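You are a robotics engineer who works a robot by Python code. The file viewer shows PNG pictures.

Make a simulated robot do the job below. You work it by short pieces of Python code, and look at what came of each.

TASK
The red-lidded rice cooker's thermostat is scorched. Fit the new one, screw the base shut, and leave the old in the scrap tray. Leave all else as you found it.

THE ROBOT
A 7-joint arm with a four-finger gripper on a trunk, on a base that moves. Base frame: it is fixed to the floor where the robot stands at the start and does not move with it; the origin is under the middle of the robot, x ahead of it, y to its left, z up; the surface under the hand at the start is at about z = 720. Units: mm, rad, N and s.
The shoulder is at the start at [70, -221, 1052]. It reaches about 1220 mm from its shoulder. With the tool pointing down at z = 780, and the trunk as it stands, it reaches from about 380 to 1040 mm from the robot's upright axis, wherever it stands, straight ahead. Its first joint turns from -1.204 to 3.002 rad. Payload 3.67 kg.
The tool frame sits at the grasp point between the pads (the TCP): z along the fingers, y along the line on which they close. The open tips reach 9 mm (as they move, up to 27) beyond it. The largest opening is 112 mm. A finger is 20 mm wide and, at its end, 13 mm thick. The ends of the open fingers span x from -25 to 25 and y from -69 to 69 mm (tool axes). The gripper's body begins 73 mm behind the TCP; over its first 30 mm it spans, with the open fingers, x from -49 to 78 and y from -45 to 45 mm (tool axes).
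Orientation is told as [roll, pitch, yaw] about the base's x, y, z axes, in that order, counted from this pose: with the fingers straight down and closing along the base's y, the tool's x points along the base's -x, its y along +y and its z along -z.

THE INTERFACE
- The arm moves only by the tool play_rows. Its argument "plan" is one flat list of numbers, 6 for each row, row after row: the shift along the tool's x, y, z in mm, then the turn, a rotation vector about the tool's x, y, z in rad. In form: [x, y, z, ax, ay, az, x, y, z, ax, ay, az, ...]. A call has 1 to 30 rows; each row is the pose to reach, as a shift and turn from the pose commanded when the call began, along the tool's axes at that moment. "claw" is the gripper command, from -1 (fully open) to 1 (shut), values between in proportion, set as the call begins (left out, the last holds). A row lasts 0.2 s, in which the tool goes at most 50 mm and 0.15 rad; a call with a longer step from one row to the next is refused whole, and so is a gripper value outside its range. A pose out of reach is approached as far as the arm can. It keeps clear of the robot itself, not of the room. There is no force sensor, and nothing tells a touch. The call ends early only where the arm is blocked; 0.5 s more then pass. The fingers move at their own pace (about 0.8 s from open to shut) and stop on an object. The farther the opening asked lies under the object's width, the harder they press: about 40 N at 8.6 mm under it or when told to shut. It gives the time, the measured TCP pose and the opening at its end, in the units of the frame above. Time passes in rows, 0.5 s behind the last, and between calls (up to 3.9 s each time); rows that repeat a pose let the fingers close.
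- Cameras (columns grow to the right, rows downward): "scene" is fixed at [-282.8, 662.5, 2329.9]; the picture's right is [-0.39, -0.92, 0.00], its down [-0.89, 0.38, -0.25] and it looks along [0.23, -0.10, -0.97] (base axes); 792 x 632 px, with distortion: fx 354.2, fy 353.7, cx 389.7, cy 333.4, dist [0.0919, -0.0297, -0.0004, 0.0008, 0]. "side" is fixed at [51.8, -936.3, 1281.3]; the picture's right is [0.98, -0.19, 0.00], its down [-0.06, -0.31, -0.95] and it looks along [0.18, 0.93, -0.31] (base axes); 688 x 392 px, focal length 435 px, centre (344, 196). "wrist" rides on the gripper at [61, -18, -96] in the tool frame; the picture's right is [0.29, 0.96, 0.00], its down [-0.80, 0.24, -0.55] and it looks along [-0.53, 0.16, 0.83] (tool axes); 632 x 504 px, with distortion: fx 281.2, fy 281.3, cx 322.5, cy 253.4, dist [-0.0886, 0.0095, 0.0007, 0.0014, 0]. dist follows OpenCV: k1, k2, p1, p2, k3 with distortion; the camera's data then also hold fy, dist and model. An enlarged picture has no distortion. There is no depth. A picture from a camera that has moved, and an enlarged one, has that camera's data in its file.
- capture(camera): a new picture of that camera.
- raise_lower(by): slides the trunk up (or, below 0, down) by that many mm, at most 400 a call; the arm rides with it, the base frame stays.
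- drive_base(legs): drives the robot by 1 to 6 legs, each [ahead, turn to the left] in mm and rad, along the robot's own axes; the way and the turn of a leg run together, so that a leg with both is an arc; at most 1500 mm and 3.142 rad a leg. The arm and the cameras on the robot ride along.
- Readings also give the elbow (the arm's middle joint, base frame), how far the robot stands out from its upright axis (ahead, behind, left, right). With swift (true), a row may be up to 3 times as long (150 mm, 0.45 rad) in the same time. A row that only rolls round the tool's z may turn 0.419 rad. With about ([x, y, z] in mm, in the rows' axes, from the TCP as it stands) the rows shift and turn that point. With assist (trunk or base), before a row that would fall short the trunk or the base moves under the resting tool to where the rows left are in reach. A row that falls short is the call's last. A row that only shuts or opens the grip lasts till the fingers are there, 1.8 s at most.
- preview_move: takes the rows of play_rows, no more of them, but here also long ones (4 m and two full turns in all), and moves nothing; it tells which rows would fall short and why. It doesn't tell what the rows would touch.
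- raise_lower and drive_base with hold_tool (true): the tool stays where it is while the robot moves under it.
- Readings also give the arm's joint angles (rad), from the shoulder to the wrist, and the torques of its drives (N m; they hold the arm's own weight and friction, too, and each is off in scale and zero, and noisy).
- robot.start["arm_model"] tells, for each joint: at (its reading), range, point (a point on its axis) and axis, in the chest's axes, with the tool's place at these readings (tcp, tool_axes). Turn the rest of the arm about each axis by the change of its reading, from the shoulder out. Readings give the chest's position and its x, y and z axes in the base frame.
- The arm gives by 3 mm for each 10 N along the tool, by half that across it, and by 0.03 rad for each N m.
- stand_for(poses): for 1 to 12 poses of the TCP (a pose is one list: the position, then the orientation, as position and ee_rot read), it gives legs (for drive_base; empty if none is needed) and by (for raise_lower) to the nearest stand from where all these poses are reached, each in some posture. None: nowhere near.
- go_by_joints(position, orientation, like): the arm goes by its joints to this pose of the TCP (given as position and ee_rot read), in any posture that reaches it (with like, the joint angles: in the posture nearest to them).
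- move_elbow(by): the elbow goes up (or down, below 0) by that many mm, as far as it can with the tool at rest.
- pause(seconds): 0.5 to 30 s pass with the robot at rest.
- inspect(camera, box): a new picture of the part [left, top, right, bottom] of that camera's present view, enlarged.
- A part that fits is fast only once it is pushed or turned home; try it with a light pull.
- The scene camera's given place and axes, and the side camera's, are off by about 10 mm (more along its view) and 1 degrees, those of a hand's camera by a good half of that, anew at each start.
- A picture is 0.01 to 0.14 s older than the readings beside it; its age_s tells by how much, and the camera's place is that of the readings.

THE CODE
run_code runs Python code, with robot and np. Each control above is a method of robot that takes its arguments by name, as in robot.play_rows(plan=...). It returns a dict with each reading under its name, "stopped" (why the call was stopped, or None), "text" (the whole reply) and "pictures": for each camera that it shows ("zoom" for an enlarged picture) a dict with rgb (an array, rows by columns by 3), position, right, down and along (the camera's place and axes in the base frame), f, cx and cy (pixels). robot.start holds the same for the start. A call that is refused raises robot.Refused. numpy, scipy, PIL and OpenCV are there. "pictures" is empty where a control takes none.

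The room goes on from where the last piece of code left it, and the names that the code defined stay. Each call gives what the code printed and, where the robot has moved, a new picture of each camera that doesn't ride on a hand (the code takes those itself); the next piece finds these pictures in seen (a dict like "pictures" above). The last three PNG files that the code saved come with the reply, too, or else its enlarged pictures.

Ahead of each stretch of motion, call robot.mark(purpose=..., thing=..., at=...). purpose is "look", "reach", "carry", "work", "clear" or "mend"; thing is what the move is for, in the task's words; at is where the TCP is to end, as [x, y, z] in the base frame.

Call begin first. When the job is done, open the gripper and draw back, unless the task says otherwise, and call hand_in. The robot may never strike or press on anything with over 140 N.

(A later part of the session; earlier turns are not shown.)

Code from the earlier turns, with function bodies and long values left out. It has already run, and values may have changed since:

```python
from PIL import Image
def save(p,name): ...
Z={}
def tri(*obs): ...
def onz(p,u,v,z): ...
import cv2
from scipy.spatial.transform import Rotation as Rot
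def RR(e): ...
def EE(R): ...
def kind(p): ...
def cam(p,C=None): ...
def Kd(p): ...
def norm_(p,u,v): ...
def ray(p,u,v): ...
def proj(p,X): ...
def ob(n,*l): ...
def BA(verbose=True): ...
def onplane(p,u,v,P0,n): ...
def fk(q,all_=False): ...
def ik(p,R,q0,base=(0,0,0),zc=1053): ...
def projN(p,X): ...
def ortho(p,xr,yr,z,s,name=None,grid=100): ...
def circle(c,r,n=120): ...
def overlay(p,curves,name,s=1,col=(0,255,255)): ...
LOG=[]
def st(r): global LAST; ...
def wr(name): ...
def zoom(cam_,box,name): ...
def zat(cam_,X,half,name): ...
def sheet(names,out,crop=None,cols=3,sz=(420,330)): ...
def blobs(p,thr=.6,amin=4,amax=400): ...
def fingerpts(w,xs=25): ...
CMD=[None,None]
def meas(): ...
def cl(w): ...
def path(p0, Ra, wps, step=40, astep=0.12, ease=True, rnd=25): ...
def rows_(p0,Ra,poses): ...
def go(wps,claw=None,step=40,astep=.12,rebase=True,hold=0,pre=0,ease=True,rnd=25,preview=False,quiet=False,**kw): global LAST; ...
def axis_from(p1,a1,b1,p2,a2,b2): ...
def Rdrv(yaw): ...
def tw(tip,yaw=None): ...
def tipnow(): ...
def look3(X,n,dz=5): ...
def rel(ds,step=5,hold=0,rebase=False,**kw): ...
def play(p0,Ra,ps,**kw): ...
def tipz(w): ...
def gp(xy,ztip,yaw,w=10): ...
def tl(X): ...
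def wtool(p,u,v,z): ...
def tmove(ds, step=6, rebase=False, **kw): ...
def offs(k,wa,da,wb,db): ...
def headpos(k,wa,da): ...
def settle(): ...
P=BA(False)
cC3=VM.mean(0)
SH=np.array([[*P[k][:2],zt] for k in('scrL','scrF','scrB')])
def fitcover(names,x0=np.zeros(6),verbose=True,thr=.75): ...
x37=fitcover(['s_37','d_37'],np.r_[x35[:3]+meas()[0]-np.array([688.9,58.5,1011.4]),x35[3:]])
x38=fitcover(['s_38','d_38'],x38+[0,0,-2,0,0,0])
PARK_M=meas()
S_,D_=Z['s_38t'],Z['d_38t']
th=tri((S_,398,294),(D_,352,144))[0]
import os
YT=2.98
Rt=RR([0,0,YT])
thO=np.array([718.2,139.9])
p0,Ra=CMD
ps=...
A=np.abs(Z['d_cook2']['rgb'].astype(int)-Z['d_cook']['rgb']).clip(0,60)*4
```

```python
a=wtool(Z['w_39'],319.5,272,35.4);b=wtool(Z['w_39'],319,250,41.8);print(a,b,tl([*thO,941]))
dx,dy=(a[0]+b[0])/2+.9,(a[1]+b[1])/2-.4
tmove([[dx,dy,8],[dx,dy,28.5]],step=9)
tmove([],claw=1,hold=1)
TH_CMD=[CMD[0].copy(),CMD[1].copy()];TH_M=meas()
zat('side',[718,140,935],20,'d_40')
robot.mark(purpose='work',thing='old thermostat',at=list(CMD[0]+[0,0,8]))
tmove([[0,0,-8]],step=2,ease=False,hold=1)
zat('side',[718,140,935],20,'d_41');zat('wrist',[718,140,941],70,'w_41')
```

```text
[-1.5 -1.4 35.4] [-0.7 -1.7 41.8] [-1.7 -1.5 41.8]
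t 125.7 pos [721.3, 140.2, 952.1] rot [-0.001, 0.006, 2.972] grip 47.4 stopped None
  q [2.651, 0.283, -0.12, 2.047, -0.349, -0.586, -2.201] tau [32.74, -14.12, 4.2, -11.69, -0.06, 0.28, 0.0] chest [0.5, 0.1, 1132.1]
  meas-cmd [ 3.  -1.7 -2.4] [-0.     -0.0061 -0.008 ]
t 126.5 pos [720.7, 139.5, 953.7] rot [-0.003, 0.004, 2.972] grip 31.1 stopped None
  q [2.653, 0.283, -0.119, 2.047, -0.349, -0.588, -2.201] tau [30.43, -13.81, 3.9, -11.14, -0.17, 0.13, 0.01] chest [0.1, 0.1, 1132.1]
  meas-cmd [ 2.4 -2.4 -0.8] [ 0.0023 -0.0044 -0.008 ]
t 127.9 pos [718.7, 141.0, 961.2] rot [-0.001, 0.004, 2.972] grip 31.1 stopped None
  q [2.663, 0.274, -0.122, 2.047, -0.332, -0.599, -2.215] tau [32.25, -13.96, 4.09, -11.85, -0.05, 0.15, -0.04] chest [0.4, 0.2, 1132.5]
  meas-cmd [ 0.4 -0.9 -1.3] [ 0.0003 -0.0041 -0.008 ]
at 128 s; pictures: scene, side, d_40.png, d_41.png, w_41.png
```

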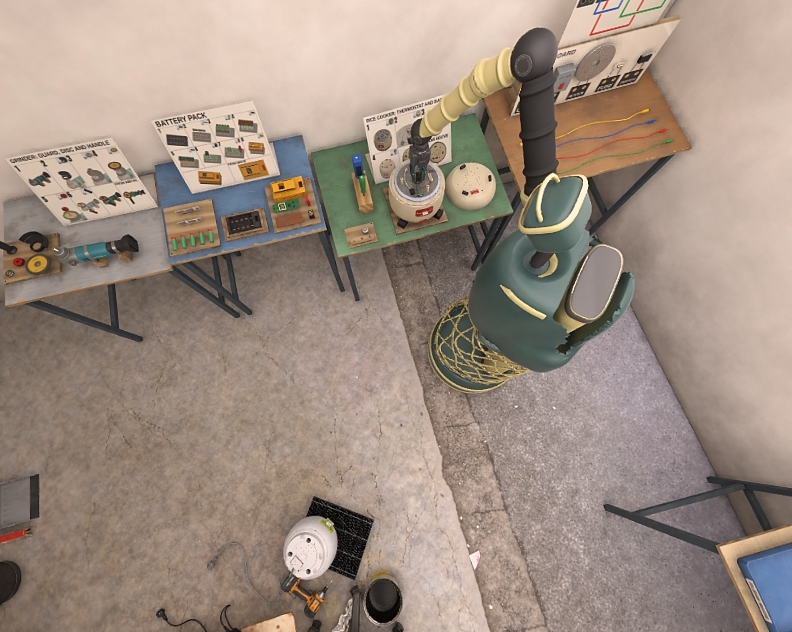

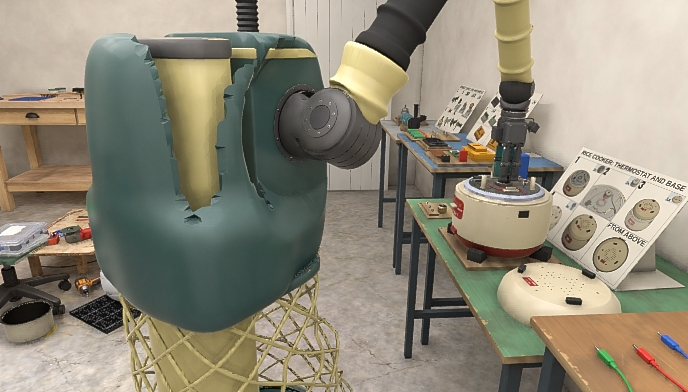

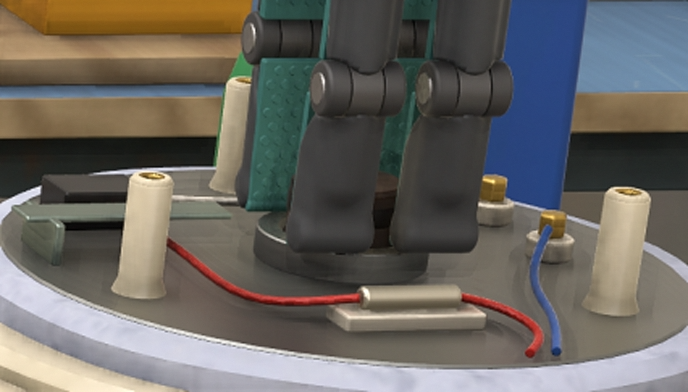

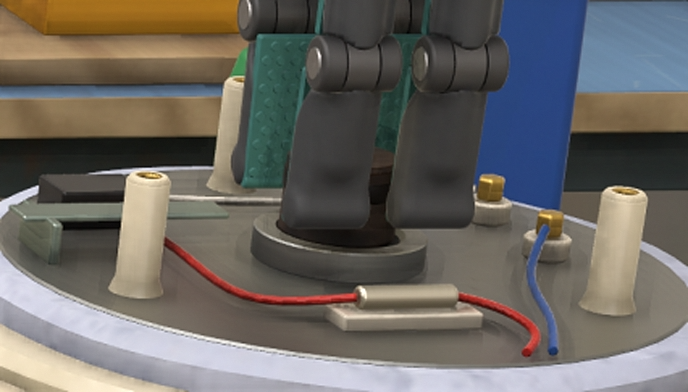

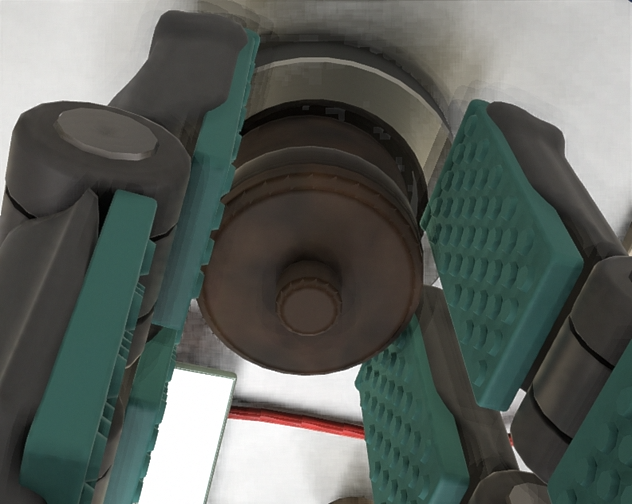

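```python
print([onz(Z['w1h'],*uv,728) for uv in[(76,126),(217,447),(484,349)]])
oldP=np.array([692.,497.]);YN=np.pi-0.115;Rn_=RR([0,0,YN])
robot.mark(purpose='carry',thing='old thermostat',at=[*oldP,765])
p0,Ra=CMD
ps=[(p0+[0,0,z],Ra) for z in(6,20)]
ps+=path(p0+[0,0,20],Ra,[(p0+[0,10,50],Ra),([700,350,1003],Rn_),([692,480,880],Rn_),([*oldP,800],Rn_)],step=45,rnd=20)+[(np.array([*oldP,z]),Rn_) for z in(784,775,771.)]
play(p0,Ra,ps);settle()
zat('side',[692,497,740],10,'d_42');zat('wrist',[680,465,735],90,'w_42');zat('scene',[718,140,925],8,'s_42')
```

```text
[array([709.2, 377.4, 728. ]), array([725.7, 525.2, 728. ]), array([619. , 538.6, 728. ])]
t 132.0 pos [694.1, 495.2, 769.9] rot [0.001, -0.001, 3.021] grip 31.1 stopped None
  q [2.073, -0.08, 0.175, 1.428, -0.187, -0.658, -1.998] tau [50.8, 2.03, 3.25, -12.59, -0.13, 0.24, -0.01] chest [1.1, 0.6, 1131.6]
  meas-cmd [ 2.1 -1.8 -1.1]
t 132.5 pos [694.1, 495.1, 770.2] rot [0.001, -0.001, 3.021] grip 31.1 stopped None
  q [2.073, -0.08, 0.175, 1.428, -0.187, -0.658, -1.998] tau [49.69, 2.18, 2.71, -12.58, 0.03, 0.28, -0.05] chest [1.1, 0.6, 1131.6]
  meas-cmd [ 2.1 -1.9 -0.8]
at 132 s; pictures: scene, side, d_42.png, w_42.png, s_42.png
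```

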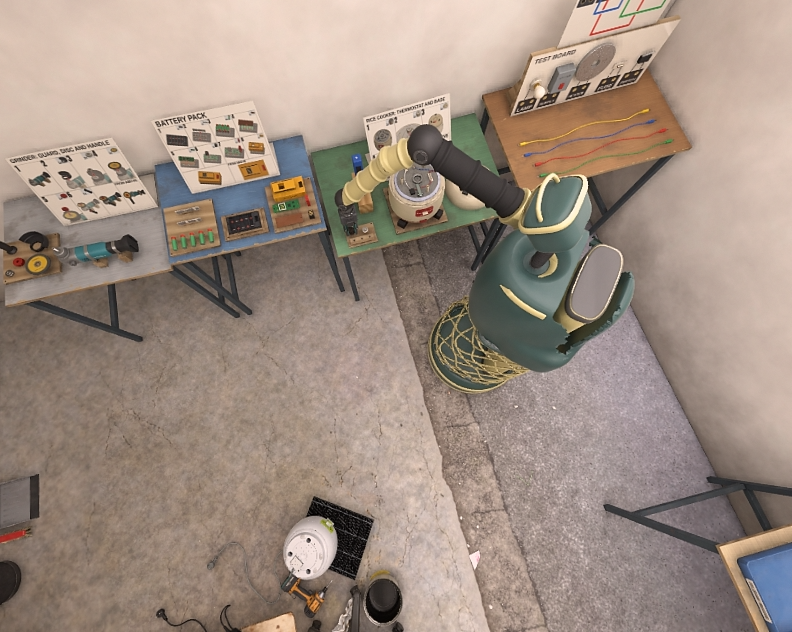

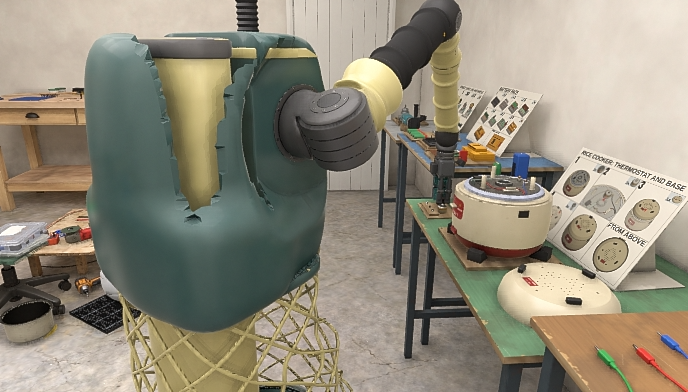

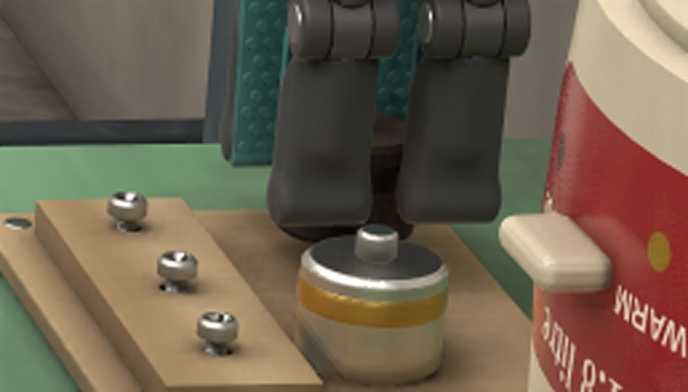

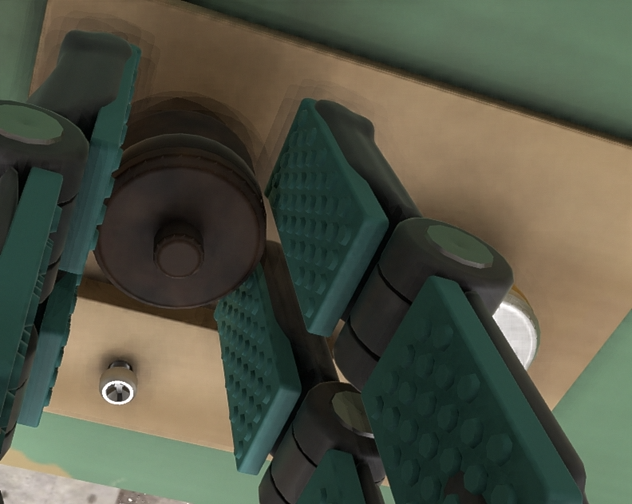

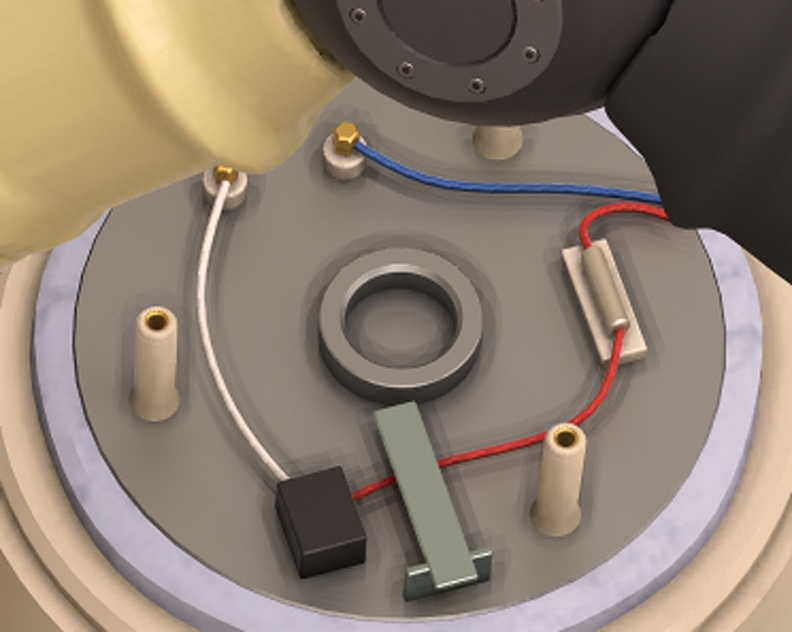

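```python
rel([[0,0,-4],[0,0,-6.5]],step=3,hold=1)
OLD_CMD=[CMD[0].copy(),CMD[1].copy()];OLD_M=meas()
nw=P['new'][:2]
robot.mark(purpose='reach',thing='new thermostat',at=[*nw,765])
p0,Ra=CMD;b=np.array([-1.5,1.5,0])
ps=[(p0,Ra)]*2+[(p0+[0,0,z],Ra) for z in(8,22)]+path(p0+[0,0,22],Ra,[(p0+[0,-3,34],Ra),(np.r_[nw,798]+b,Ra),(np.r_[nw,790]+b,Ra)],step=25,rnd=6)
play(p0,Ra,ps,claw=cl(46));settle()
zat('side',[680,460,745],10,'d_43');zat('wrist',[*nw,750],70,'w_43')
```

```text
t 133.5 pos [693.2, 496.7, 763.1] rot [0.001, -0.001, 3.021] grip 31.1 stopped None
  q [2.065, -0.08, 0.175, 1.424, -0.188, -0.651, -1.997] tau [50.4, 0.91, 2.94, -12.25, -0.04, 0.35, 0.01] chest [1.0, 0.6, 1131.6]
  meas-cmd [ 1.2 -0.3 -1.4] [-0.0009  0.0011 -0.0056]
t 136.0 pos [670.1, 433.3, 788.2] rot [0.0, -0.001, 3.021] grip 46.0 stopped None
  q [2.18, -0.047, 0.155, 1.639, -0.188, -0.553, -2.012] tau [46.34, 0.82, 2.46, -11.27, -0.09, 0.1, 0.02] chest [0.9, 0.5, 1131.8]
  meas-cmd [ 0.9  0.1 -1.8]
t 136.5 pos [670.2, 433.3, 788.2] rot [0.0, -0.001, 3.021] grip 46.0 stopped None
  q [2.178, -0.047, 0.155, 1.637, -0.188, -0.553, -2.012] tau [45.91, 0.71, 2.76, -11.34, -0.01, 0.22, 0.03] chest [1.0, 0.5, 1131.8]
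  meas-cmd [ 1.   0.1 -1.8]
at 137 s; pictures: scene, side, d_43.png, w_43.png
```

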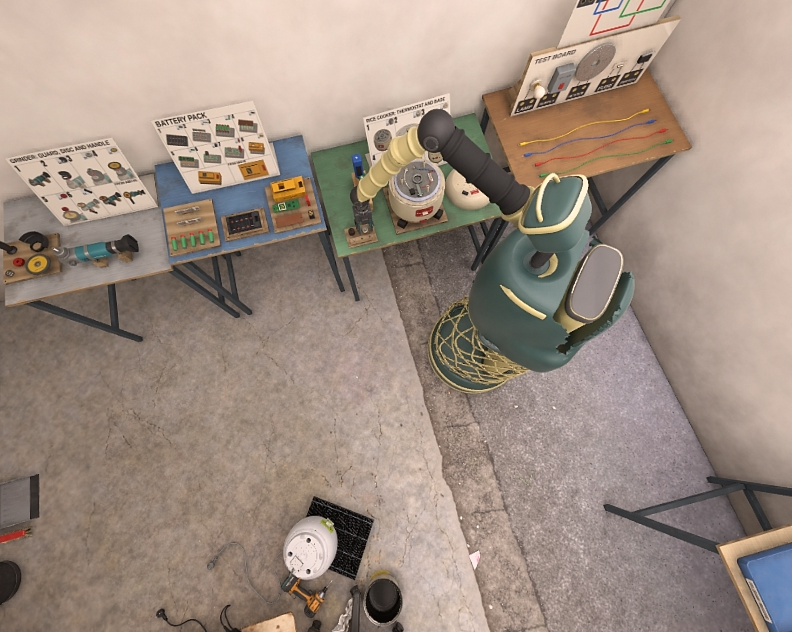

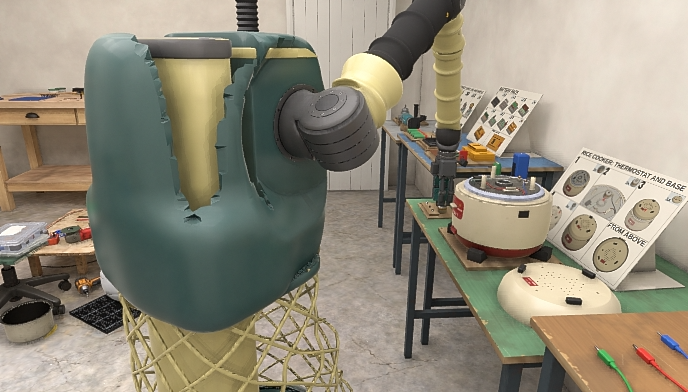

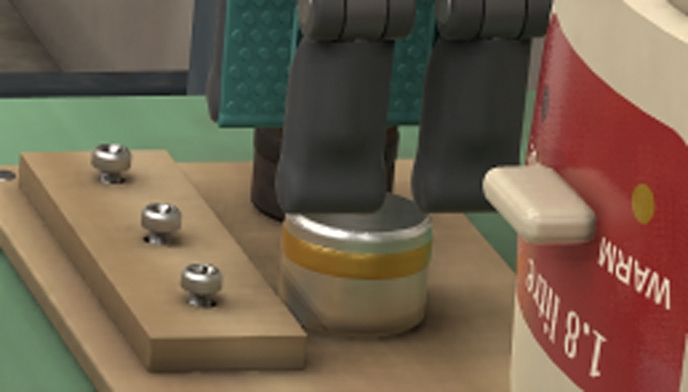

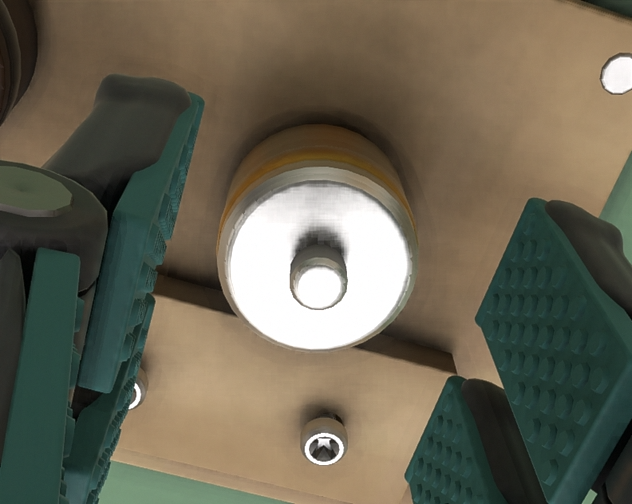

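```python
a=wtool(Z['w_43'],319,287,30.4);b=wtool(Z['w_43'],318,265,36.8);print(a,b,tl([*nw,751.4]))
dx,dy=(a[0]+b[0])/2+.7,(a[1]+b[1])/2-.2
tmove([[dx,dy,6],[dx,dy,22.6]],step=8)
tmove([],claw=1,hold=1)
NEW_M=meas();zat('wrist',[*nw,750],70,'w_44')
seat=onz(Z['s_42'],401,318,924.2);print('seat',seat)
robot.mark(purpose='carry',thing='new thermostat',at=[seat[0],seat[1],954])
p0,Ra=CMD;bb=np.array([-1.,1.5,0])
ps=[(p0+[0,0,z],Ra) for z in(6,22)]
ps+=path(p0+[0,0,22],Ra,[([672,425,860],Ra),([695,335,1005],Ra),([716,160,1005],Ra),(np.r_[seat[:2],990]+bb,Ra)],step=45,rnd=20)+[(np.r_[seat[:2],z]+bb,Ra) for z in(978,971,968)]
play(p0,Ra,ps);settle()
zat('side',[718,140,930],12,'d_45');zat('wrist',[718,140,935],70,'w_45');zat('scene',[718,140,925],8,'s_45')
```

```text
[-0.6  2.3 30.4] [ 0.   2.  36.8] [ 0.8  1.5 36.8]
t 138.0 pos [671.0, 429.9, 766.5] rot [0.0, -0.001, 3.021] grip 46.0 stopped None
  q [2.145, -0.047, 0.15, 1.625, -0.195, -0.531, -2.011] tau [46.01, 0.77, 2.12, -11.2, -0.17, 0.33, -0.09] chest [0.9, 0.5, 1131.8]
  meas-cmd [ 1.6 -1.3 -0.9] [ 0.0001  0.001  -0.0056]
t 138.5 pos [670.9, 430.4, 766.0] rot [0.001, 0.001, 3.019] grip 30.7 stopped None
  q [2.145, -0.052, 0.148, 1.627, -0.197, -0.529, -2.005] tau [46.15, 1.57, 2.17, -11.09, -0.08, 0.13, -0.03] chest [1.1, 0.5, 1131.8]
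  meas-cmd [ 1.5 -0.8 -1.4] [-0.0011 -0.0009 -0.0076]
seat [718.4 140.1 924.2]
t 142.4 pos [719.1, 142.3, 966.6] rot [0.001, 0.001, 3.019] grip 30.7 stopped None
  q [2.674, 0.284, -0.112, 2.046, -0.356, -0.618, -2.238] tau [32.61, -15.27, 4.82, -11.71, -0.1, 0.29, -0.03] chest [0.6, -0.3, 1130.9]
  meas-cmd [ 1.7  0.7 -1.4]
t 142.9 pos [719.1, 142.4, 966.7] rot [0.001, 0.001, 3.019] grip 30.7 stopped None
  q [2.676, 0.284, -0.112, 2.046, -0.356, -0.62, -2.238] tau [32.19, -14.17, 4.41, -11.9, -0.1, 0.25, -0.04] chest [0.7, -0.2, 1130.9]
  meas-cmd [ 1.7  0.8 -1.3]
at 143 s; pictures: scene, side, d_45.png, w_45.png, s_45.png
```

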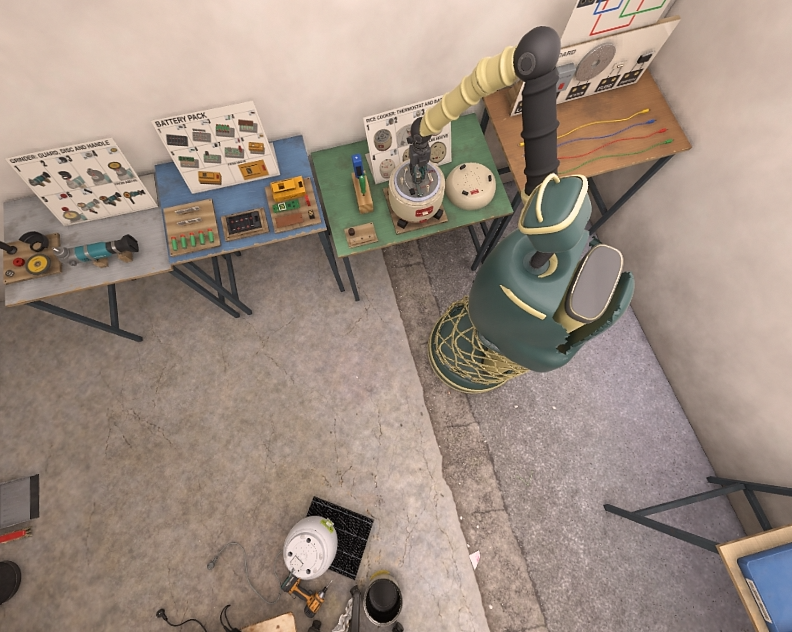

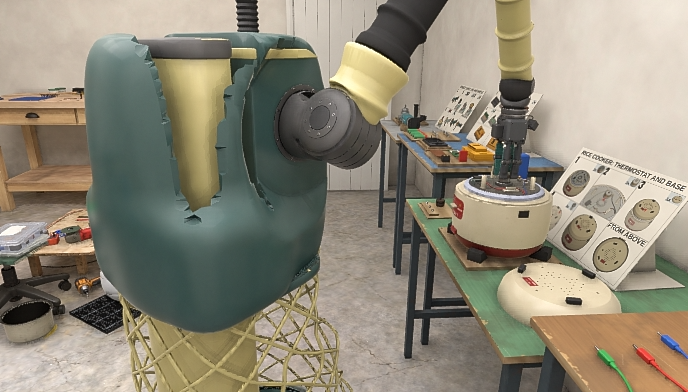

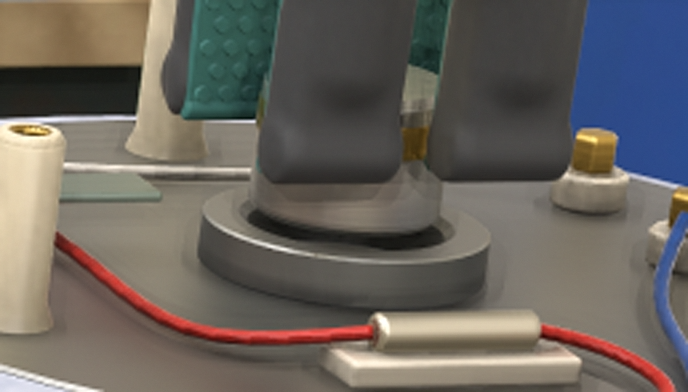

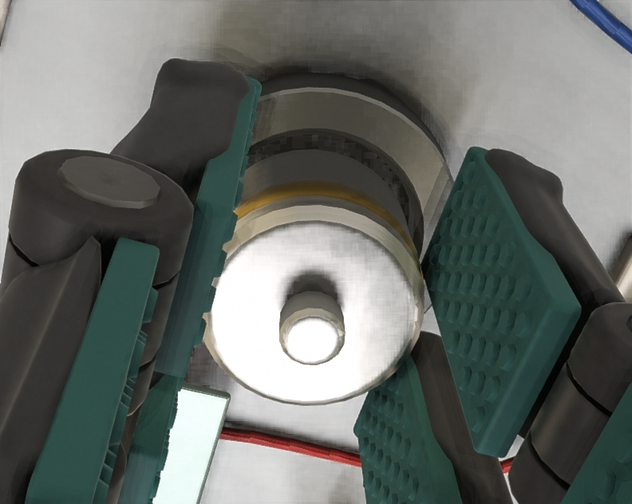

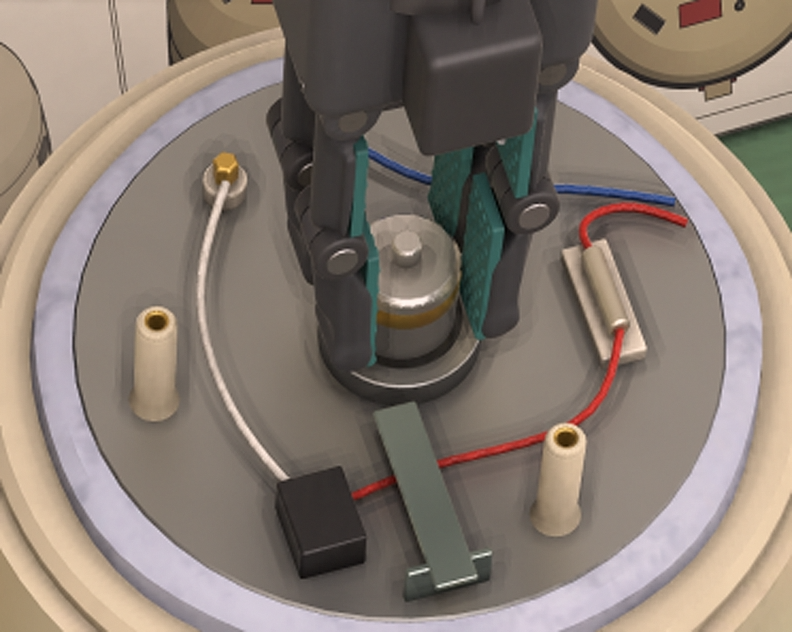

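```python
X,e=tri((Z['s_45'],406,243),(Z['w_45'],312,340));print(X,e,tl(X),onz(Z['s_45'],406,243,958.5),onz(Z['w_45'],312,340,958.5))
cv=[circle([*seat[:2],924.2],23.5),circle([*seat[:2],924.2],17.8),circle([X[0],X[1],X[2]-30],16),circle([X[0],X[1],X[2]-6.5],15)]
overlay(Z['d_45'],cv,'a.png',1);overlay(Z['w_45'],cv,'b.png',1);overlay(Z['s_45'],cv,'c.png',1)
```

```text
[716.7 141.2 958.7] [0.4, 0.4] [-2.2  1.5  8. ] [716.9 141.5 958.5] [716.4 140.7 958.5]
at 143 s; pictures: a.png, b.png, c.png
```

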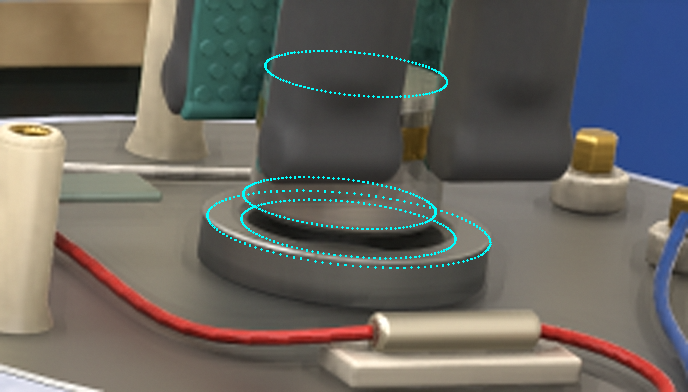

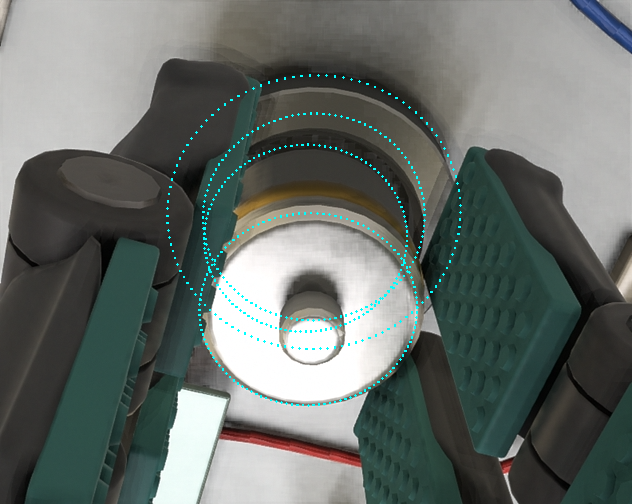

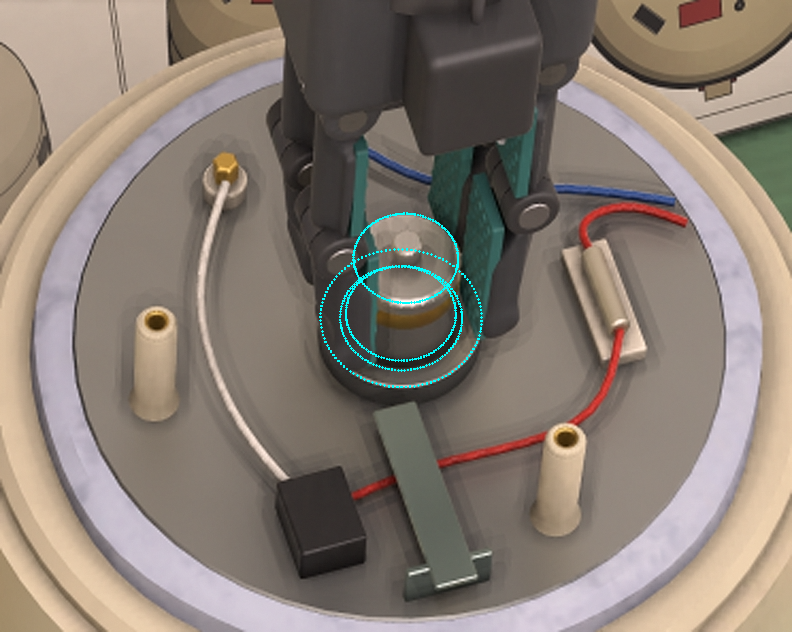

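```python
robot.mark(purpose='work',thing='new thermostat',at=list(meas()[0]+[.3,-.9,-11.3]))
rel([[.3,-.9,-2],[.3,-.9,-11],[.3,-.9,-17]],step=3,hold=2)
zat('side',[718,140,930],12,'d_46');zat('wrist',[718,140,935],70,'w_46');zat('scene',[718,140,925],8,'s_46')
```

```text
t 144.5 pos [718.1, 140.3, 955.9] rot [0.002, 0.005, 3.021] grip 30.7 stopped None
  q [2.656, 0.286, -0.112, 2.047, -0.365, -0.599, -2.232] tau [23.19, -12.27, 4.67, -5.59, 0.34, 0.21, -0.04] chest [-0.5, -0.1, 1132.6]
  meas-cmd [ 0.4 -0.4  4.9] [-0.0026 -0.0047 -0.0056]
at 145 s; pictures: scene, side, d_46.png, w_46.png, s_46.png
```

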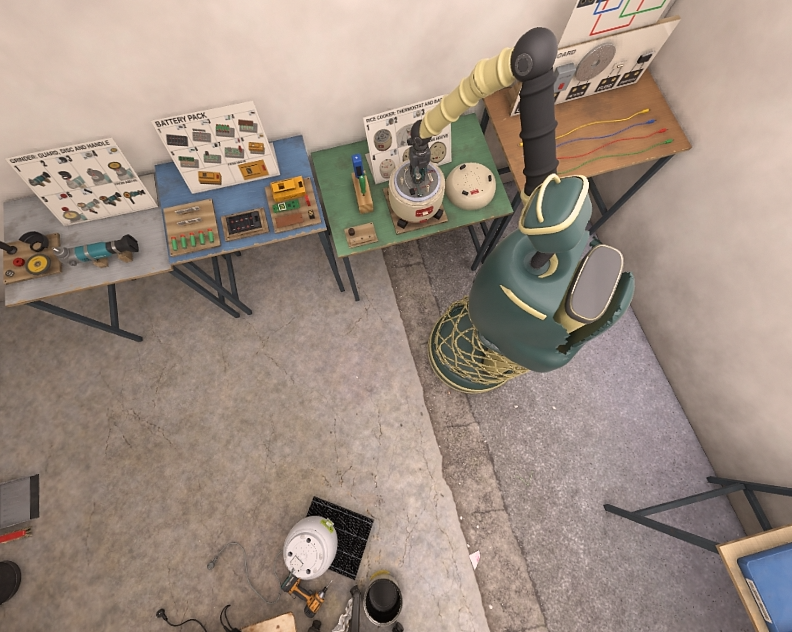

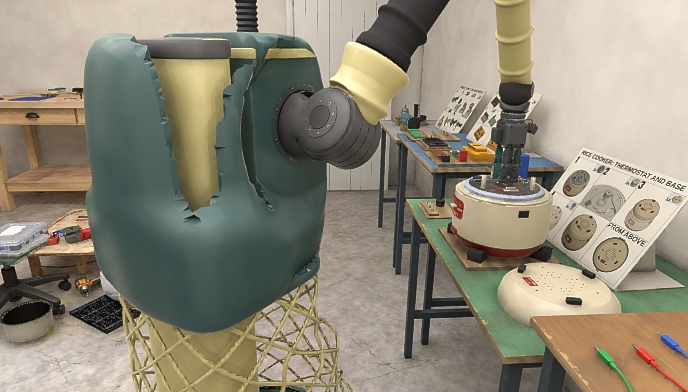

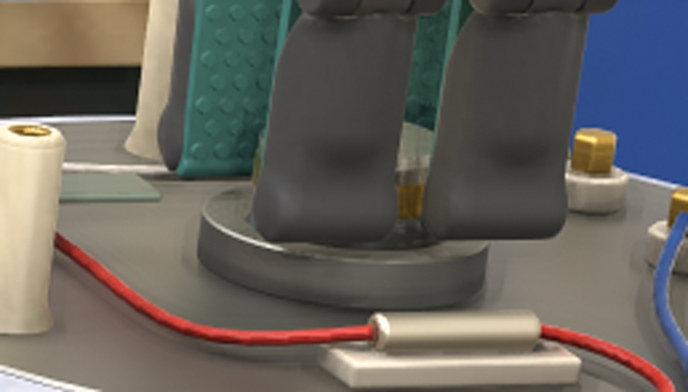

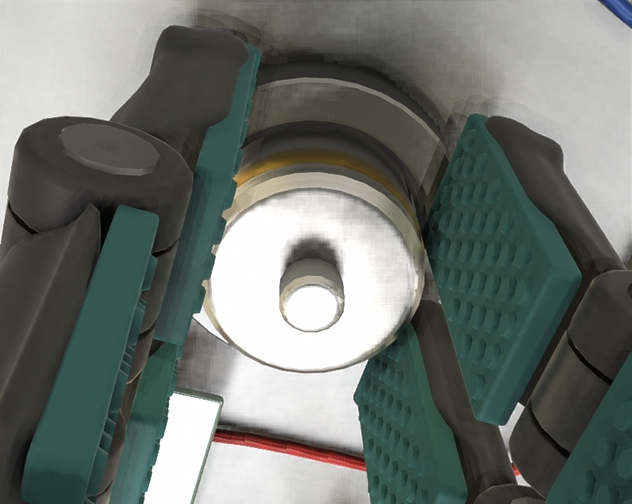

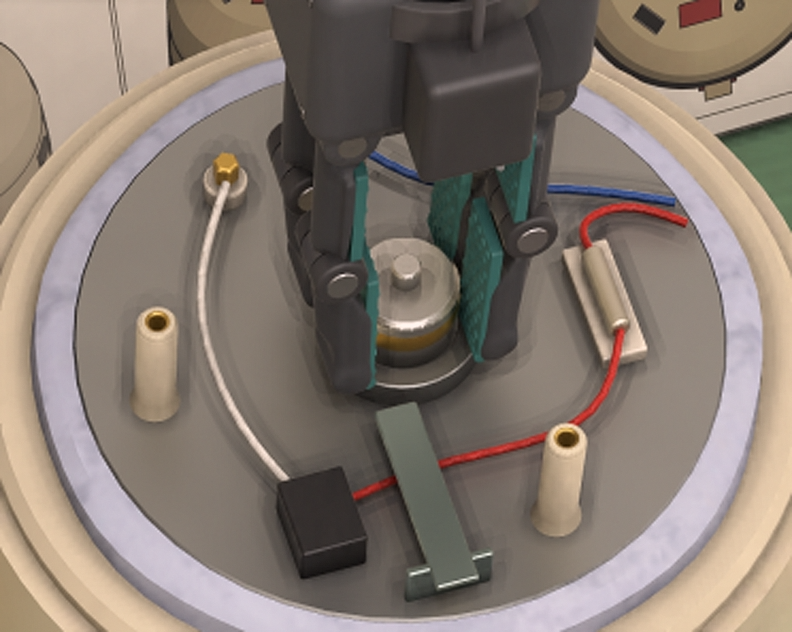

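```python
rel([[0,0,6],[0,0,7.6]],step=3,hold=2)
zat('side',[718,140,930],12,'d_47');zat('scene',[718,140,925],8,'s_47')
def flow(a,b,box):
    l,t,r_,bt=box;g=lambda n:cv2.cvtColor(Z[n]['rgb'],cv2.COLOR_RGB2GRAY).astype(np.float32)
    A=g(a)[t:bt,l:r_];m=14;B=g(b)[t-m:bt+m,l-m:r_+m];s=cv2.matchTemplate(B,A,cv2.TM_CCOEFF_NORMED);y,x=np.unravel_index(s.argmax(),s.shape)
    f=lambda u,v,w:(u-w)/(2*(u-2*v+w))
    try: return np.round([x-m+f(*s[y,x-1:x+2]),y-m+f(*s[y-1:y+2,x]),s.max()],2)
    except: return (x-m,y-m,s.max())
print('band',flow('d_46','d_47',(398,125,424,240)),'finger',flow('d_46','d_47',(440,150,580,250)),'ring',flow('d_46','d_47',(190,240,300,300)),'pin',flow('s_46','s_47',(385,245,430,300)))
```

```text
t 145.7 pos [718.1, 140.3, 955.9] rot [0.002, 0.003, 3.021] grip 30.7 stopped None
  q [2.66, 0.288, -0.112, 2.051, -0.365, -0.599, -2.231] tau [33.17, -14.46, 3.61, -9.75, -0.21, -0.79, 0.02] chest [0.8, 0.3, 1131.2]
  meas-cmd [ 0.4 -0.4 -2.7] [-0.0023 -0.0027 -0.0056]
band [0.09 0.09 1.  ] finger [0.07 0.03 1.  ] ring [-0. -0.  1.] pin [ 0.06 -0.02  1.  ]
at 146 s; pictures: scene, side, d_47.png, s_47.png
```

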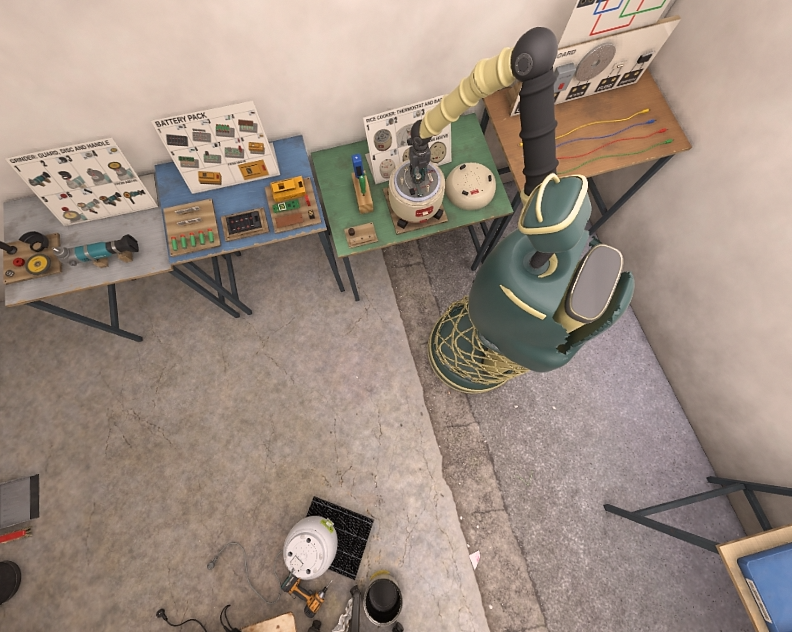

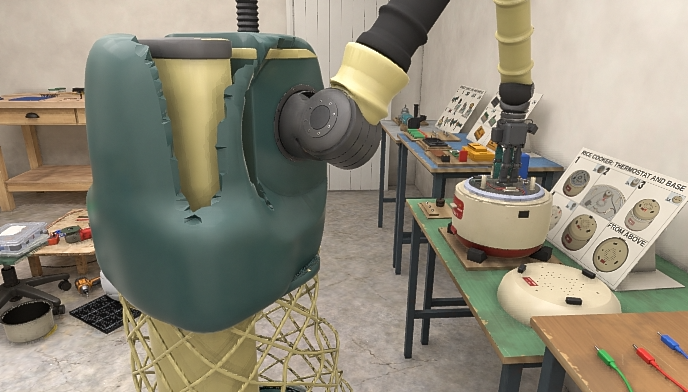

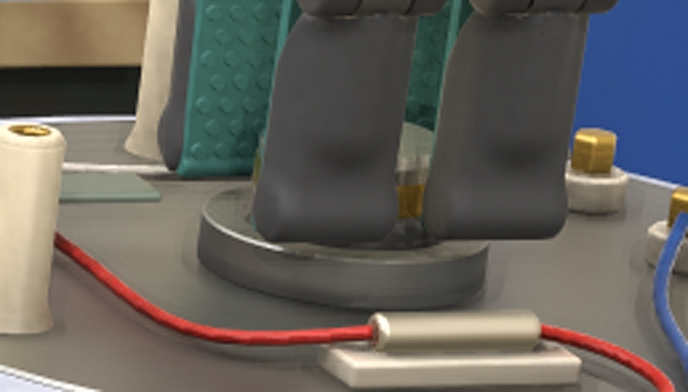

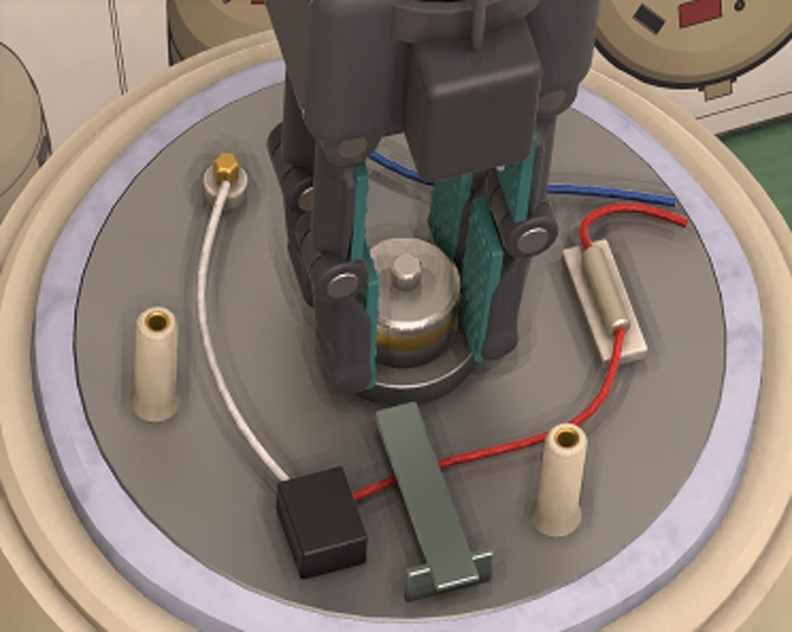

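```python
def jac(q,yaw=.722):
    p,R=fk(q);J=np.zeros((3,7))
    for i in range(7):
        d=np.zeros(7);d[i]=1e-4;J[:,i]=(fk(q+d)[0]-p)/1e-4/1000
    return Rot.from_euler('z',yaw).as_matrix()@J
def force(r,r0):
    J=jac(np.array(r['joint angles']));w=1/np.array([1,1,.8,.6,.15,.15,.1]);dt=np.array(r['joint torques'])-np.array(r0['joint torques'])
    return np.round(np.linalg.lstsq((J.T)*w[:,None],dt*w,rcond=None)[0],1)
r0=[r for r in LOG if abs(r['time_s']-142.9)<.05][0]
for r in LOG[-2:]: print(r['time_s'],force(r,r0))
rel([[0,0,1.3]],step=3,hold=2);print(force(LAST,r0))
zat('side',[718,140,930],12,'d_48');zat('scene',[718,140,925],8,'s_48')
print('band',flow('d_46','d_48',(398,125,424,240)),'finger',flow('d_46','d_48',(440,150,580,250)),'ring',flow('d_46','d_48',(190,240,300,300)),'pin',flow('s_46','s_48',(385,245,430,300)))
```

```text
144.5 [ -2.9   2.3 -16.8]
145.7 [-3.2 -3.7  2.7]
t 146.4 pos [718.1, 140.3, 955.9] rot [0.002, 0.003, 3.021] grip 30.7 stopped None
  q [2.66, 0.286, -0.112, 2.051, -0.367, -0.599, -2.231] tau [33.31, -13.95, 3.85, -10.07, -0.02, -0.91, -0.06] chest [0.9, 0.4, 1131.2]
  meas-cmd [ 0.4 -0.4 -4. ] [-0.0023 -0.0027 -0.0056]
[-4.  -3.4  3.7]
band [0.1  0.11 1.  ] finger [0.08 0.02 1.  ] ring [-0.  0.  1.] pin [ 0.13 -0.05  1.  ]
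at 146 s; pictures: scene, side, d_48.png, s_48.png
```

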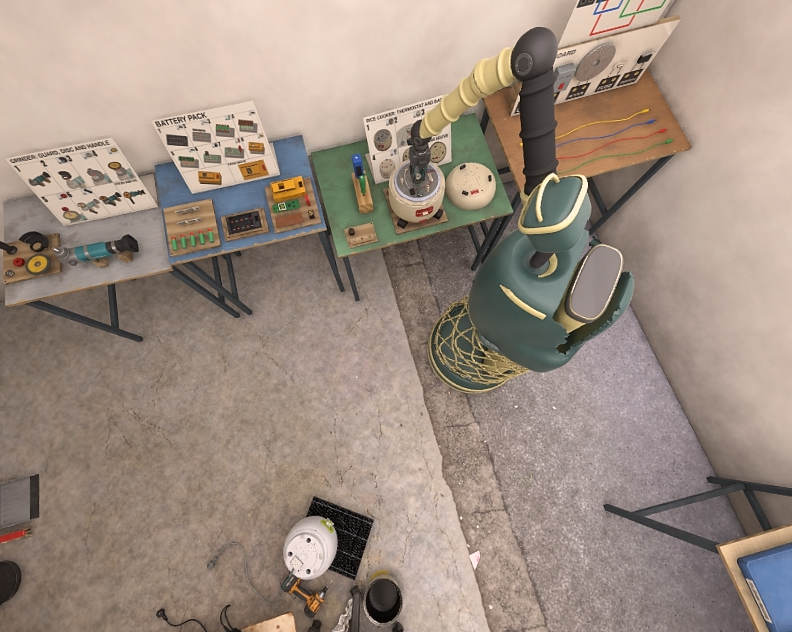

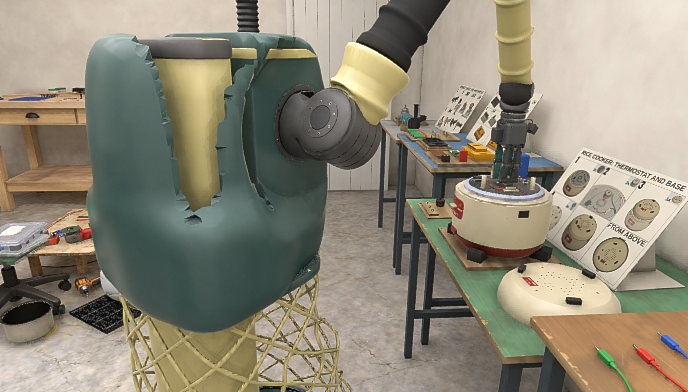

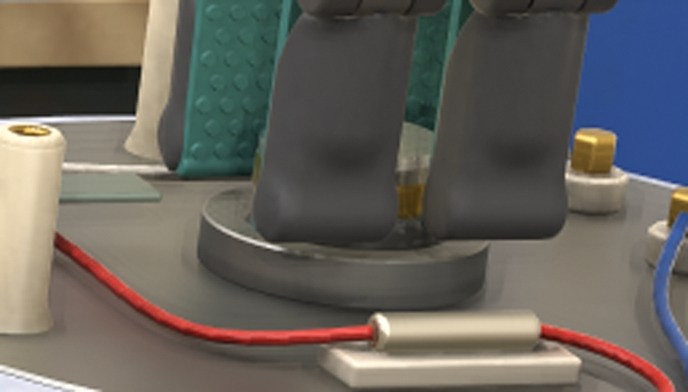

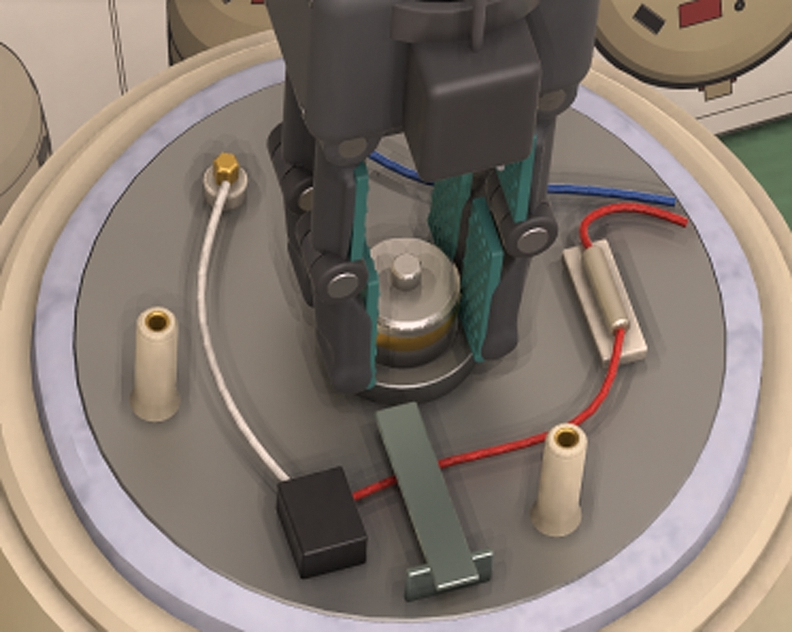

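```python
zat('side',[700,-164,760],55,'d_49');zat('scene',[700,-164,760],36,'s_49')
x49=fitcover(['s_49','d_49'],x38)
robot.mark(purpose='clear',thing='new thermostat',at=list(meas()[0]+[0,0,48]))
p0,Ra=CMD;Rp=RR([0,0,2.805]);pp=PARK_M[0]+(x49-x38)[:3]*[1,1,0]
ps=[(p0+[0,0,-2.5],Ra)]*2+[(p0+[0,0,z],Ra) for z in(6,24,44)]
play(p0,Ra,ps,claw=cl(46))
robot.mark(purpose='reach',thing='base cover',at=list(pp))
p0,Ra=CMD
ps=path(p0,Ra,[([705,-50,1005],Rp),(pp+[3,12,95],Rp),(pp+[0,0,40],Rp)],step=45)+[(pp+[0,0,z],Rp) for z in(26,20)]
play(p0,Ra,ps,claw=cl(28));settle()
wr('w50');zat('wrist',pp+[0,0,-15],70,'w_50');zat('side',[718,140,930],22,'d_50');zat('scene',[718,140,930],8,'s_50')
```

```text
['s_49', 'd_49'] shift [ -14.78 -301.76 -177.62] rot [0.0034 0.0002 0.0425] n [48, 48] rms 0.31
t 147.9 pos [718.4, 139.8, 1001.3] rot [0.002, 0.003, 3.022] grip 44.9 stopped None
  q [2.73, 0.284, -0.108, 2.037, -0.351, -0.681, -2.241] tau [30.94, -14.14, 4.61, -12.79, -0.11, 0.15, -0.08] chest [-0.3, 0.6, 1131.6]
  meas-cmd [ 0.7 -0.9 -2.6]
t 151.2 pos [677.2, -244.0, 825.5] rot [-0.001, 0.003, 2.801] grip 27.3 stopped None
  q [2.82, 0.637, -0.84, 2.248, -0.625, -0.243, -2.466] tau [17.2, -34.64, 3.02, -5.55, 0.01, 0.32, -0.01] chest [-0.1, -0.7, 1131.6]
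  meas-cmd [ 0.9  0.4 -0.9]
t 151.7 pos [674.8, -243.5, 824.4] rot [-0.001, 0.003, 2.799] grip 27.3 stopped None
  q [2.82, 0.637, -0.841, 2.25, -0.625, -0.241, -2.466] tau [17.81, -34.1, 3.25, -5.82, 0.0, 0.19, 0.03] chest [0.1, -0.6, 1131.6]
  meas-cmd [-1.5  0.9 -2. ]
at 152 s; pictures: scene, side, w_50.png, d_50.png, s_50.png
```

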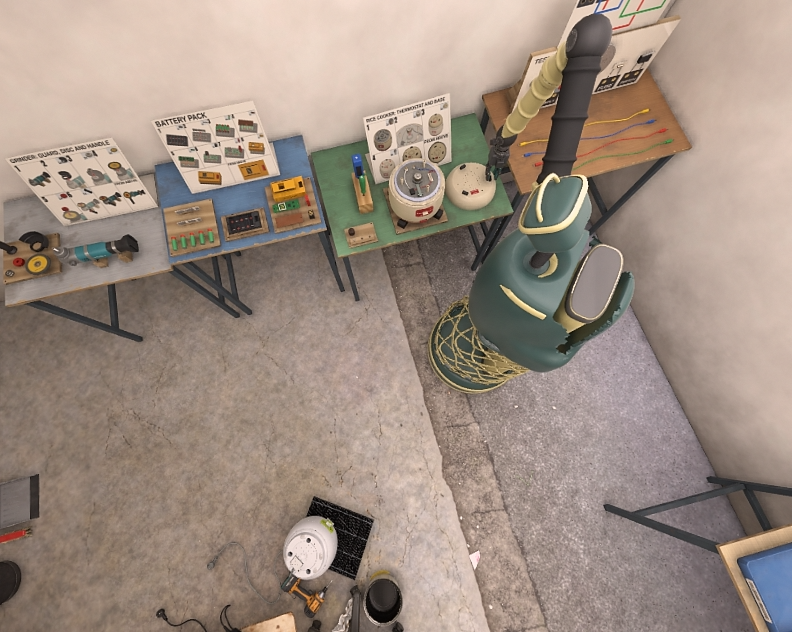

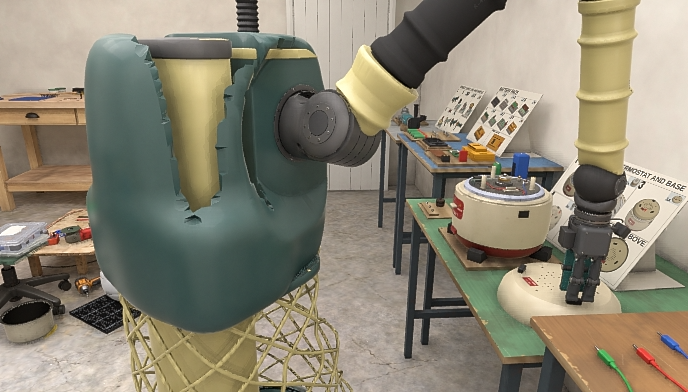

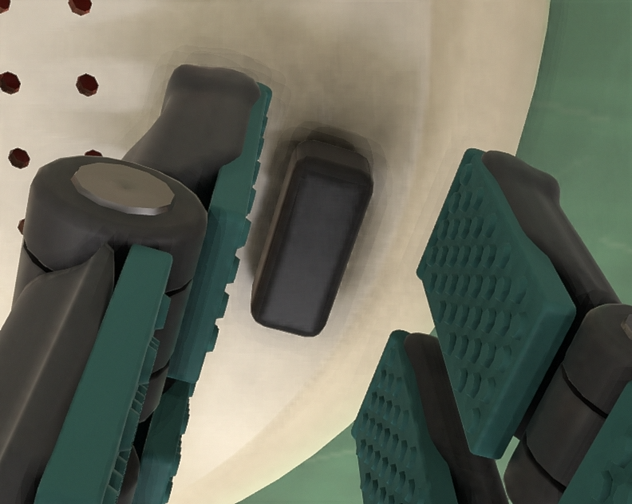

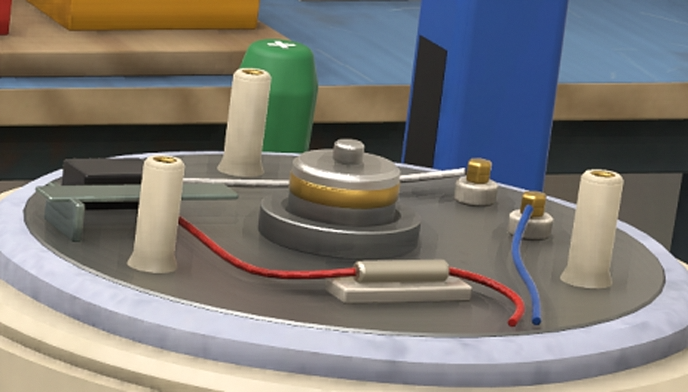

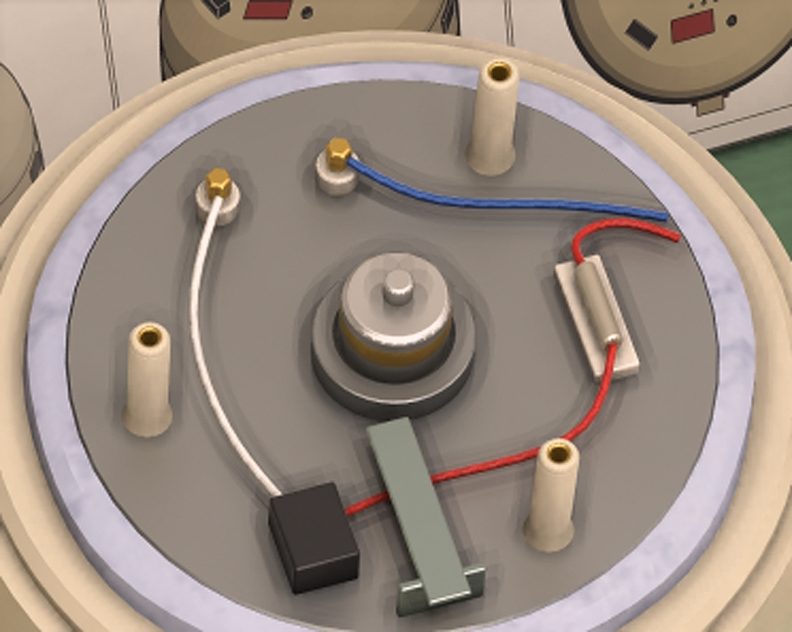

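```python
PO=[]
for a,b in [((149.5,336.5),(253,72.5)),((558.5,453.5),(165,160)),((499,72.5),(602,173.5))]:
    X,e=tri((Z['s_50'],*a),(Z['d_50'],*b));PO.append(X);print(X,e)
PO=np.array(PO);print('pin',tri((Z['s_50'],398,281),(Z['d_50'],349,143)))
def rig2(A,B):
    a=A[:,:2]-A[:,:2].mean(0);b=B[:,:2]-B[:,:2].mean(0);th=np.arctan2((a[:,0]*b[:,1]-a[:,1]*b[:,0]).sum(),(a*b).sum());R2=np.array([[np.cos(th),-np.sin(th)],[np.sin(th),np.cos(th)]])
    t=B[:,:2].mean(0)-R2@(A[:,:2].mean(0)-cC3[:2])-cC3[:2];return t,th,(A[:,:2]-cC3[:2])@R2.T+cC3[:2]+t-B[:,:2]
tT,thT,res_=rig2(SH,PO);print('target shift',tT,'yaw',thT,res_)
xw=fitcover(['w50'],x49)
c_=np.array([wtool(Z['w_50'],*uv,36) for uv in[(302,171),(361,181),(317,328),(261,316)]]);print(c_.mean(0),np.arctan2(*((c_[0]+c_[1]-c_[2]-c_[3])[1::-1])))
```

```text
[725.6 214.7 950.7] [0.0, 0.0]
[645.3 121.9 950.4] [0.0, 0.0]
[770.   86.7 950.4] [0.1, 0.1]
pin (array([717.9, 140.5, 947.4]), [0.0, 0.0])
target shift [-0.03180628  0.2730684 ] yaw 0.016400122198563002 [[-0.18105065  0.09689739]
 [ 0.01750198  0.14640071]
 [ 0.16354866 -0.24329811]]
['w50'] shift [ -14.47 -301.94 -177.86] rot [0.0002 0.0046 0.0452] n [46] rms 0.08
[ 0.65 -0.35 36.  ] -0.0429423346623622
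at 152 s; pictures: none, as the robot has not moved
```

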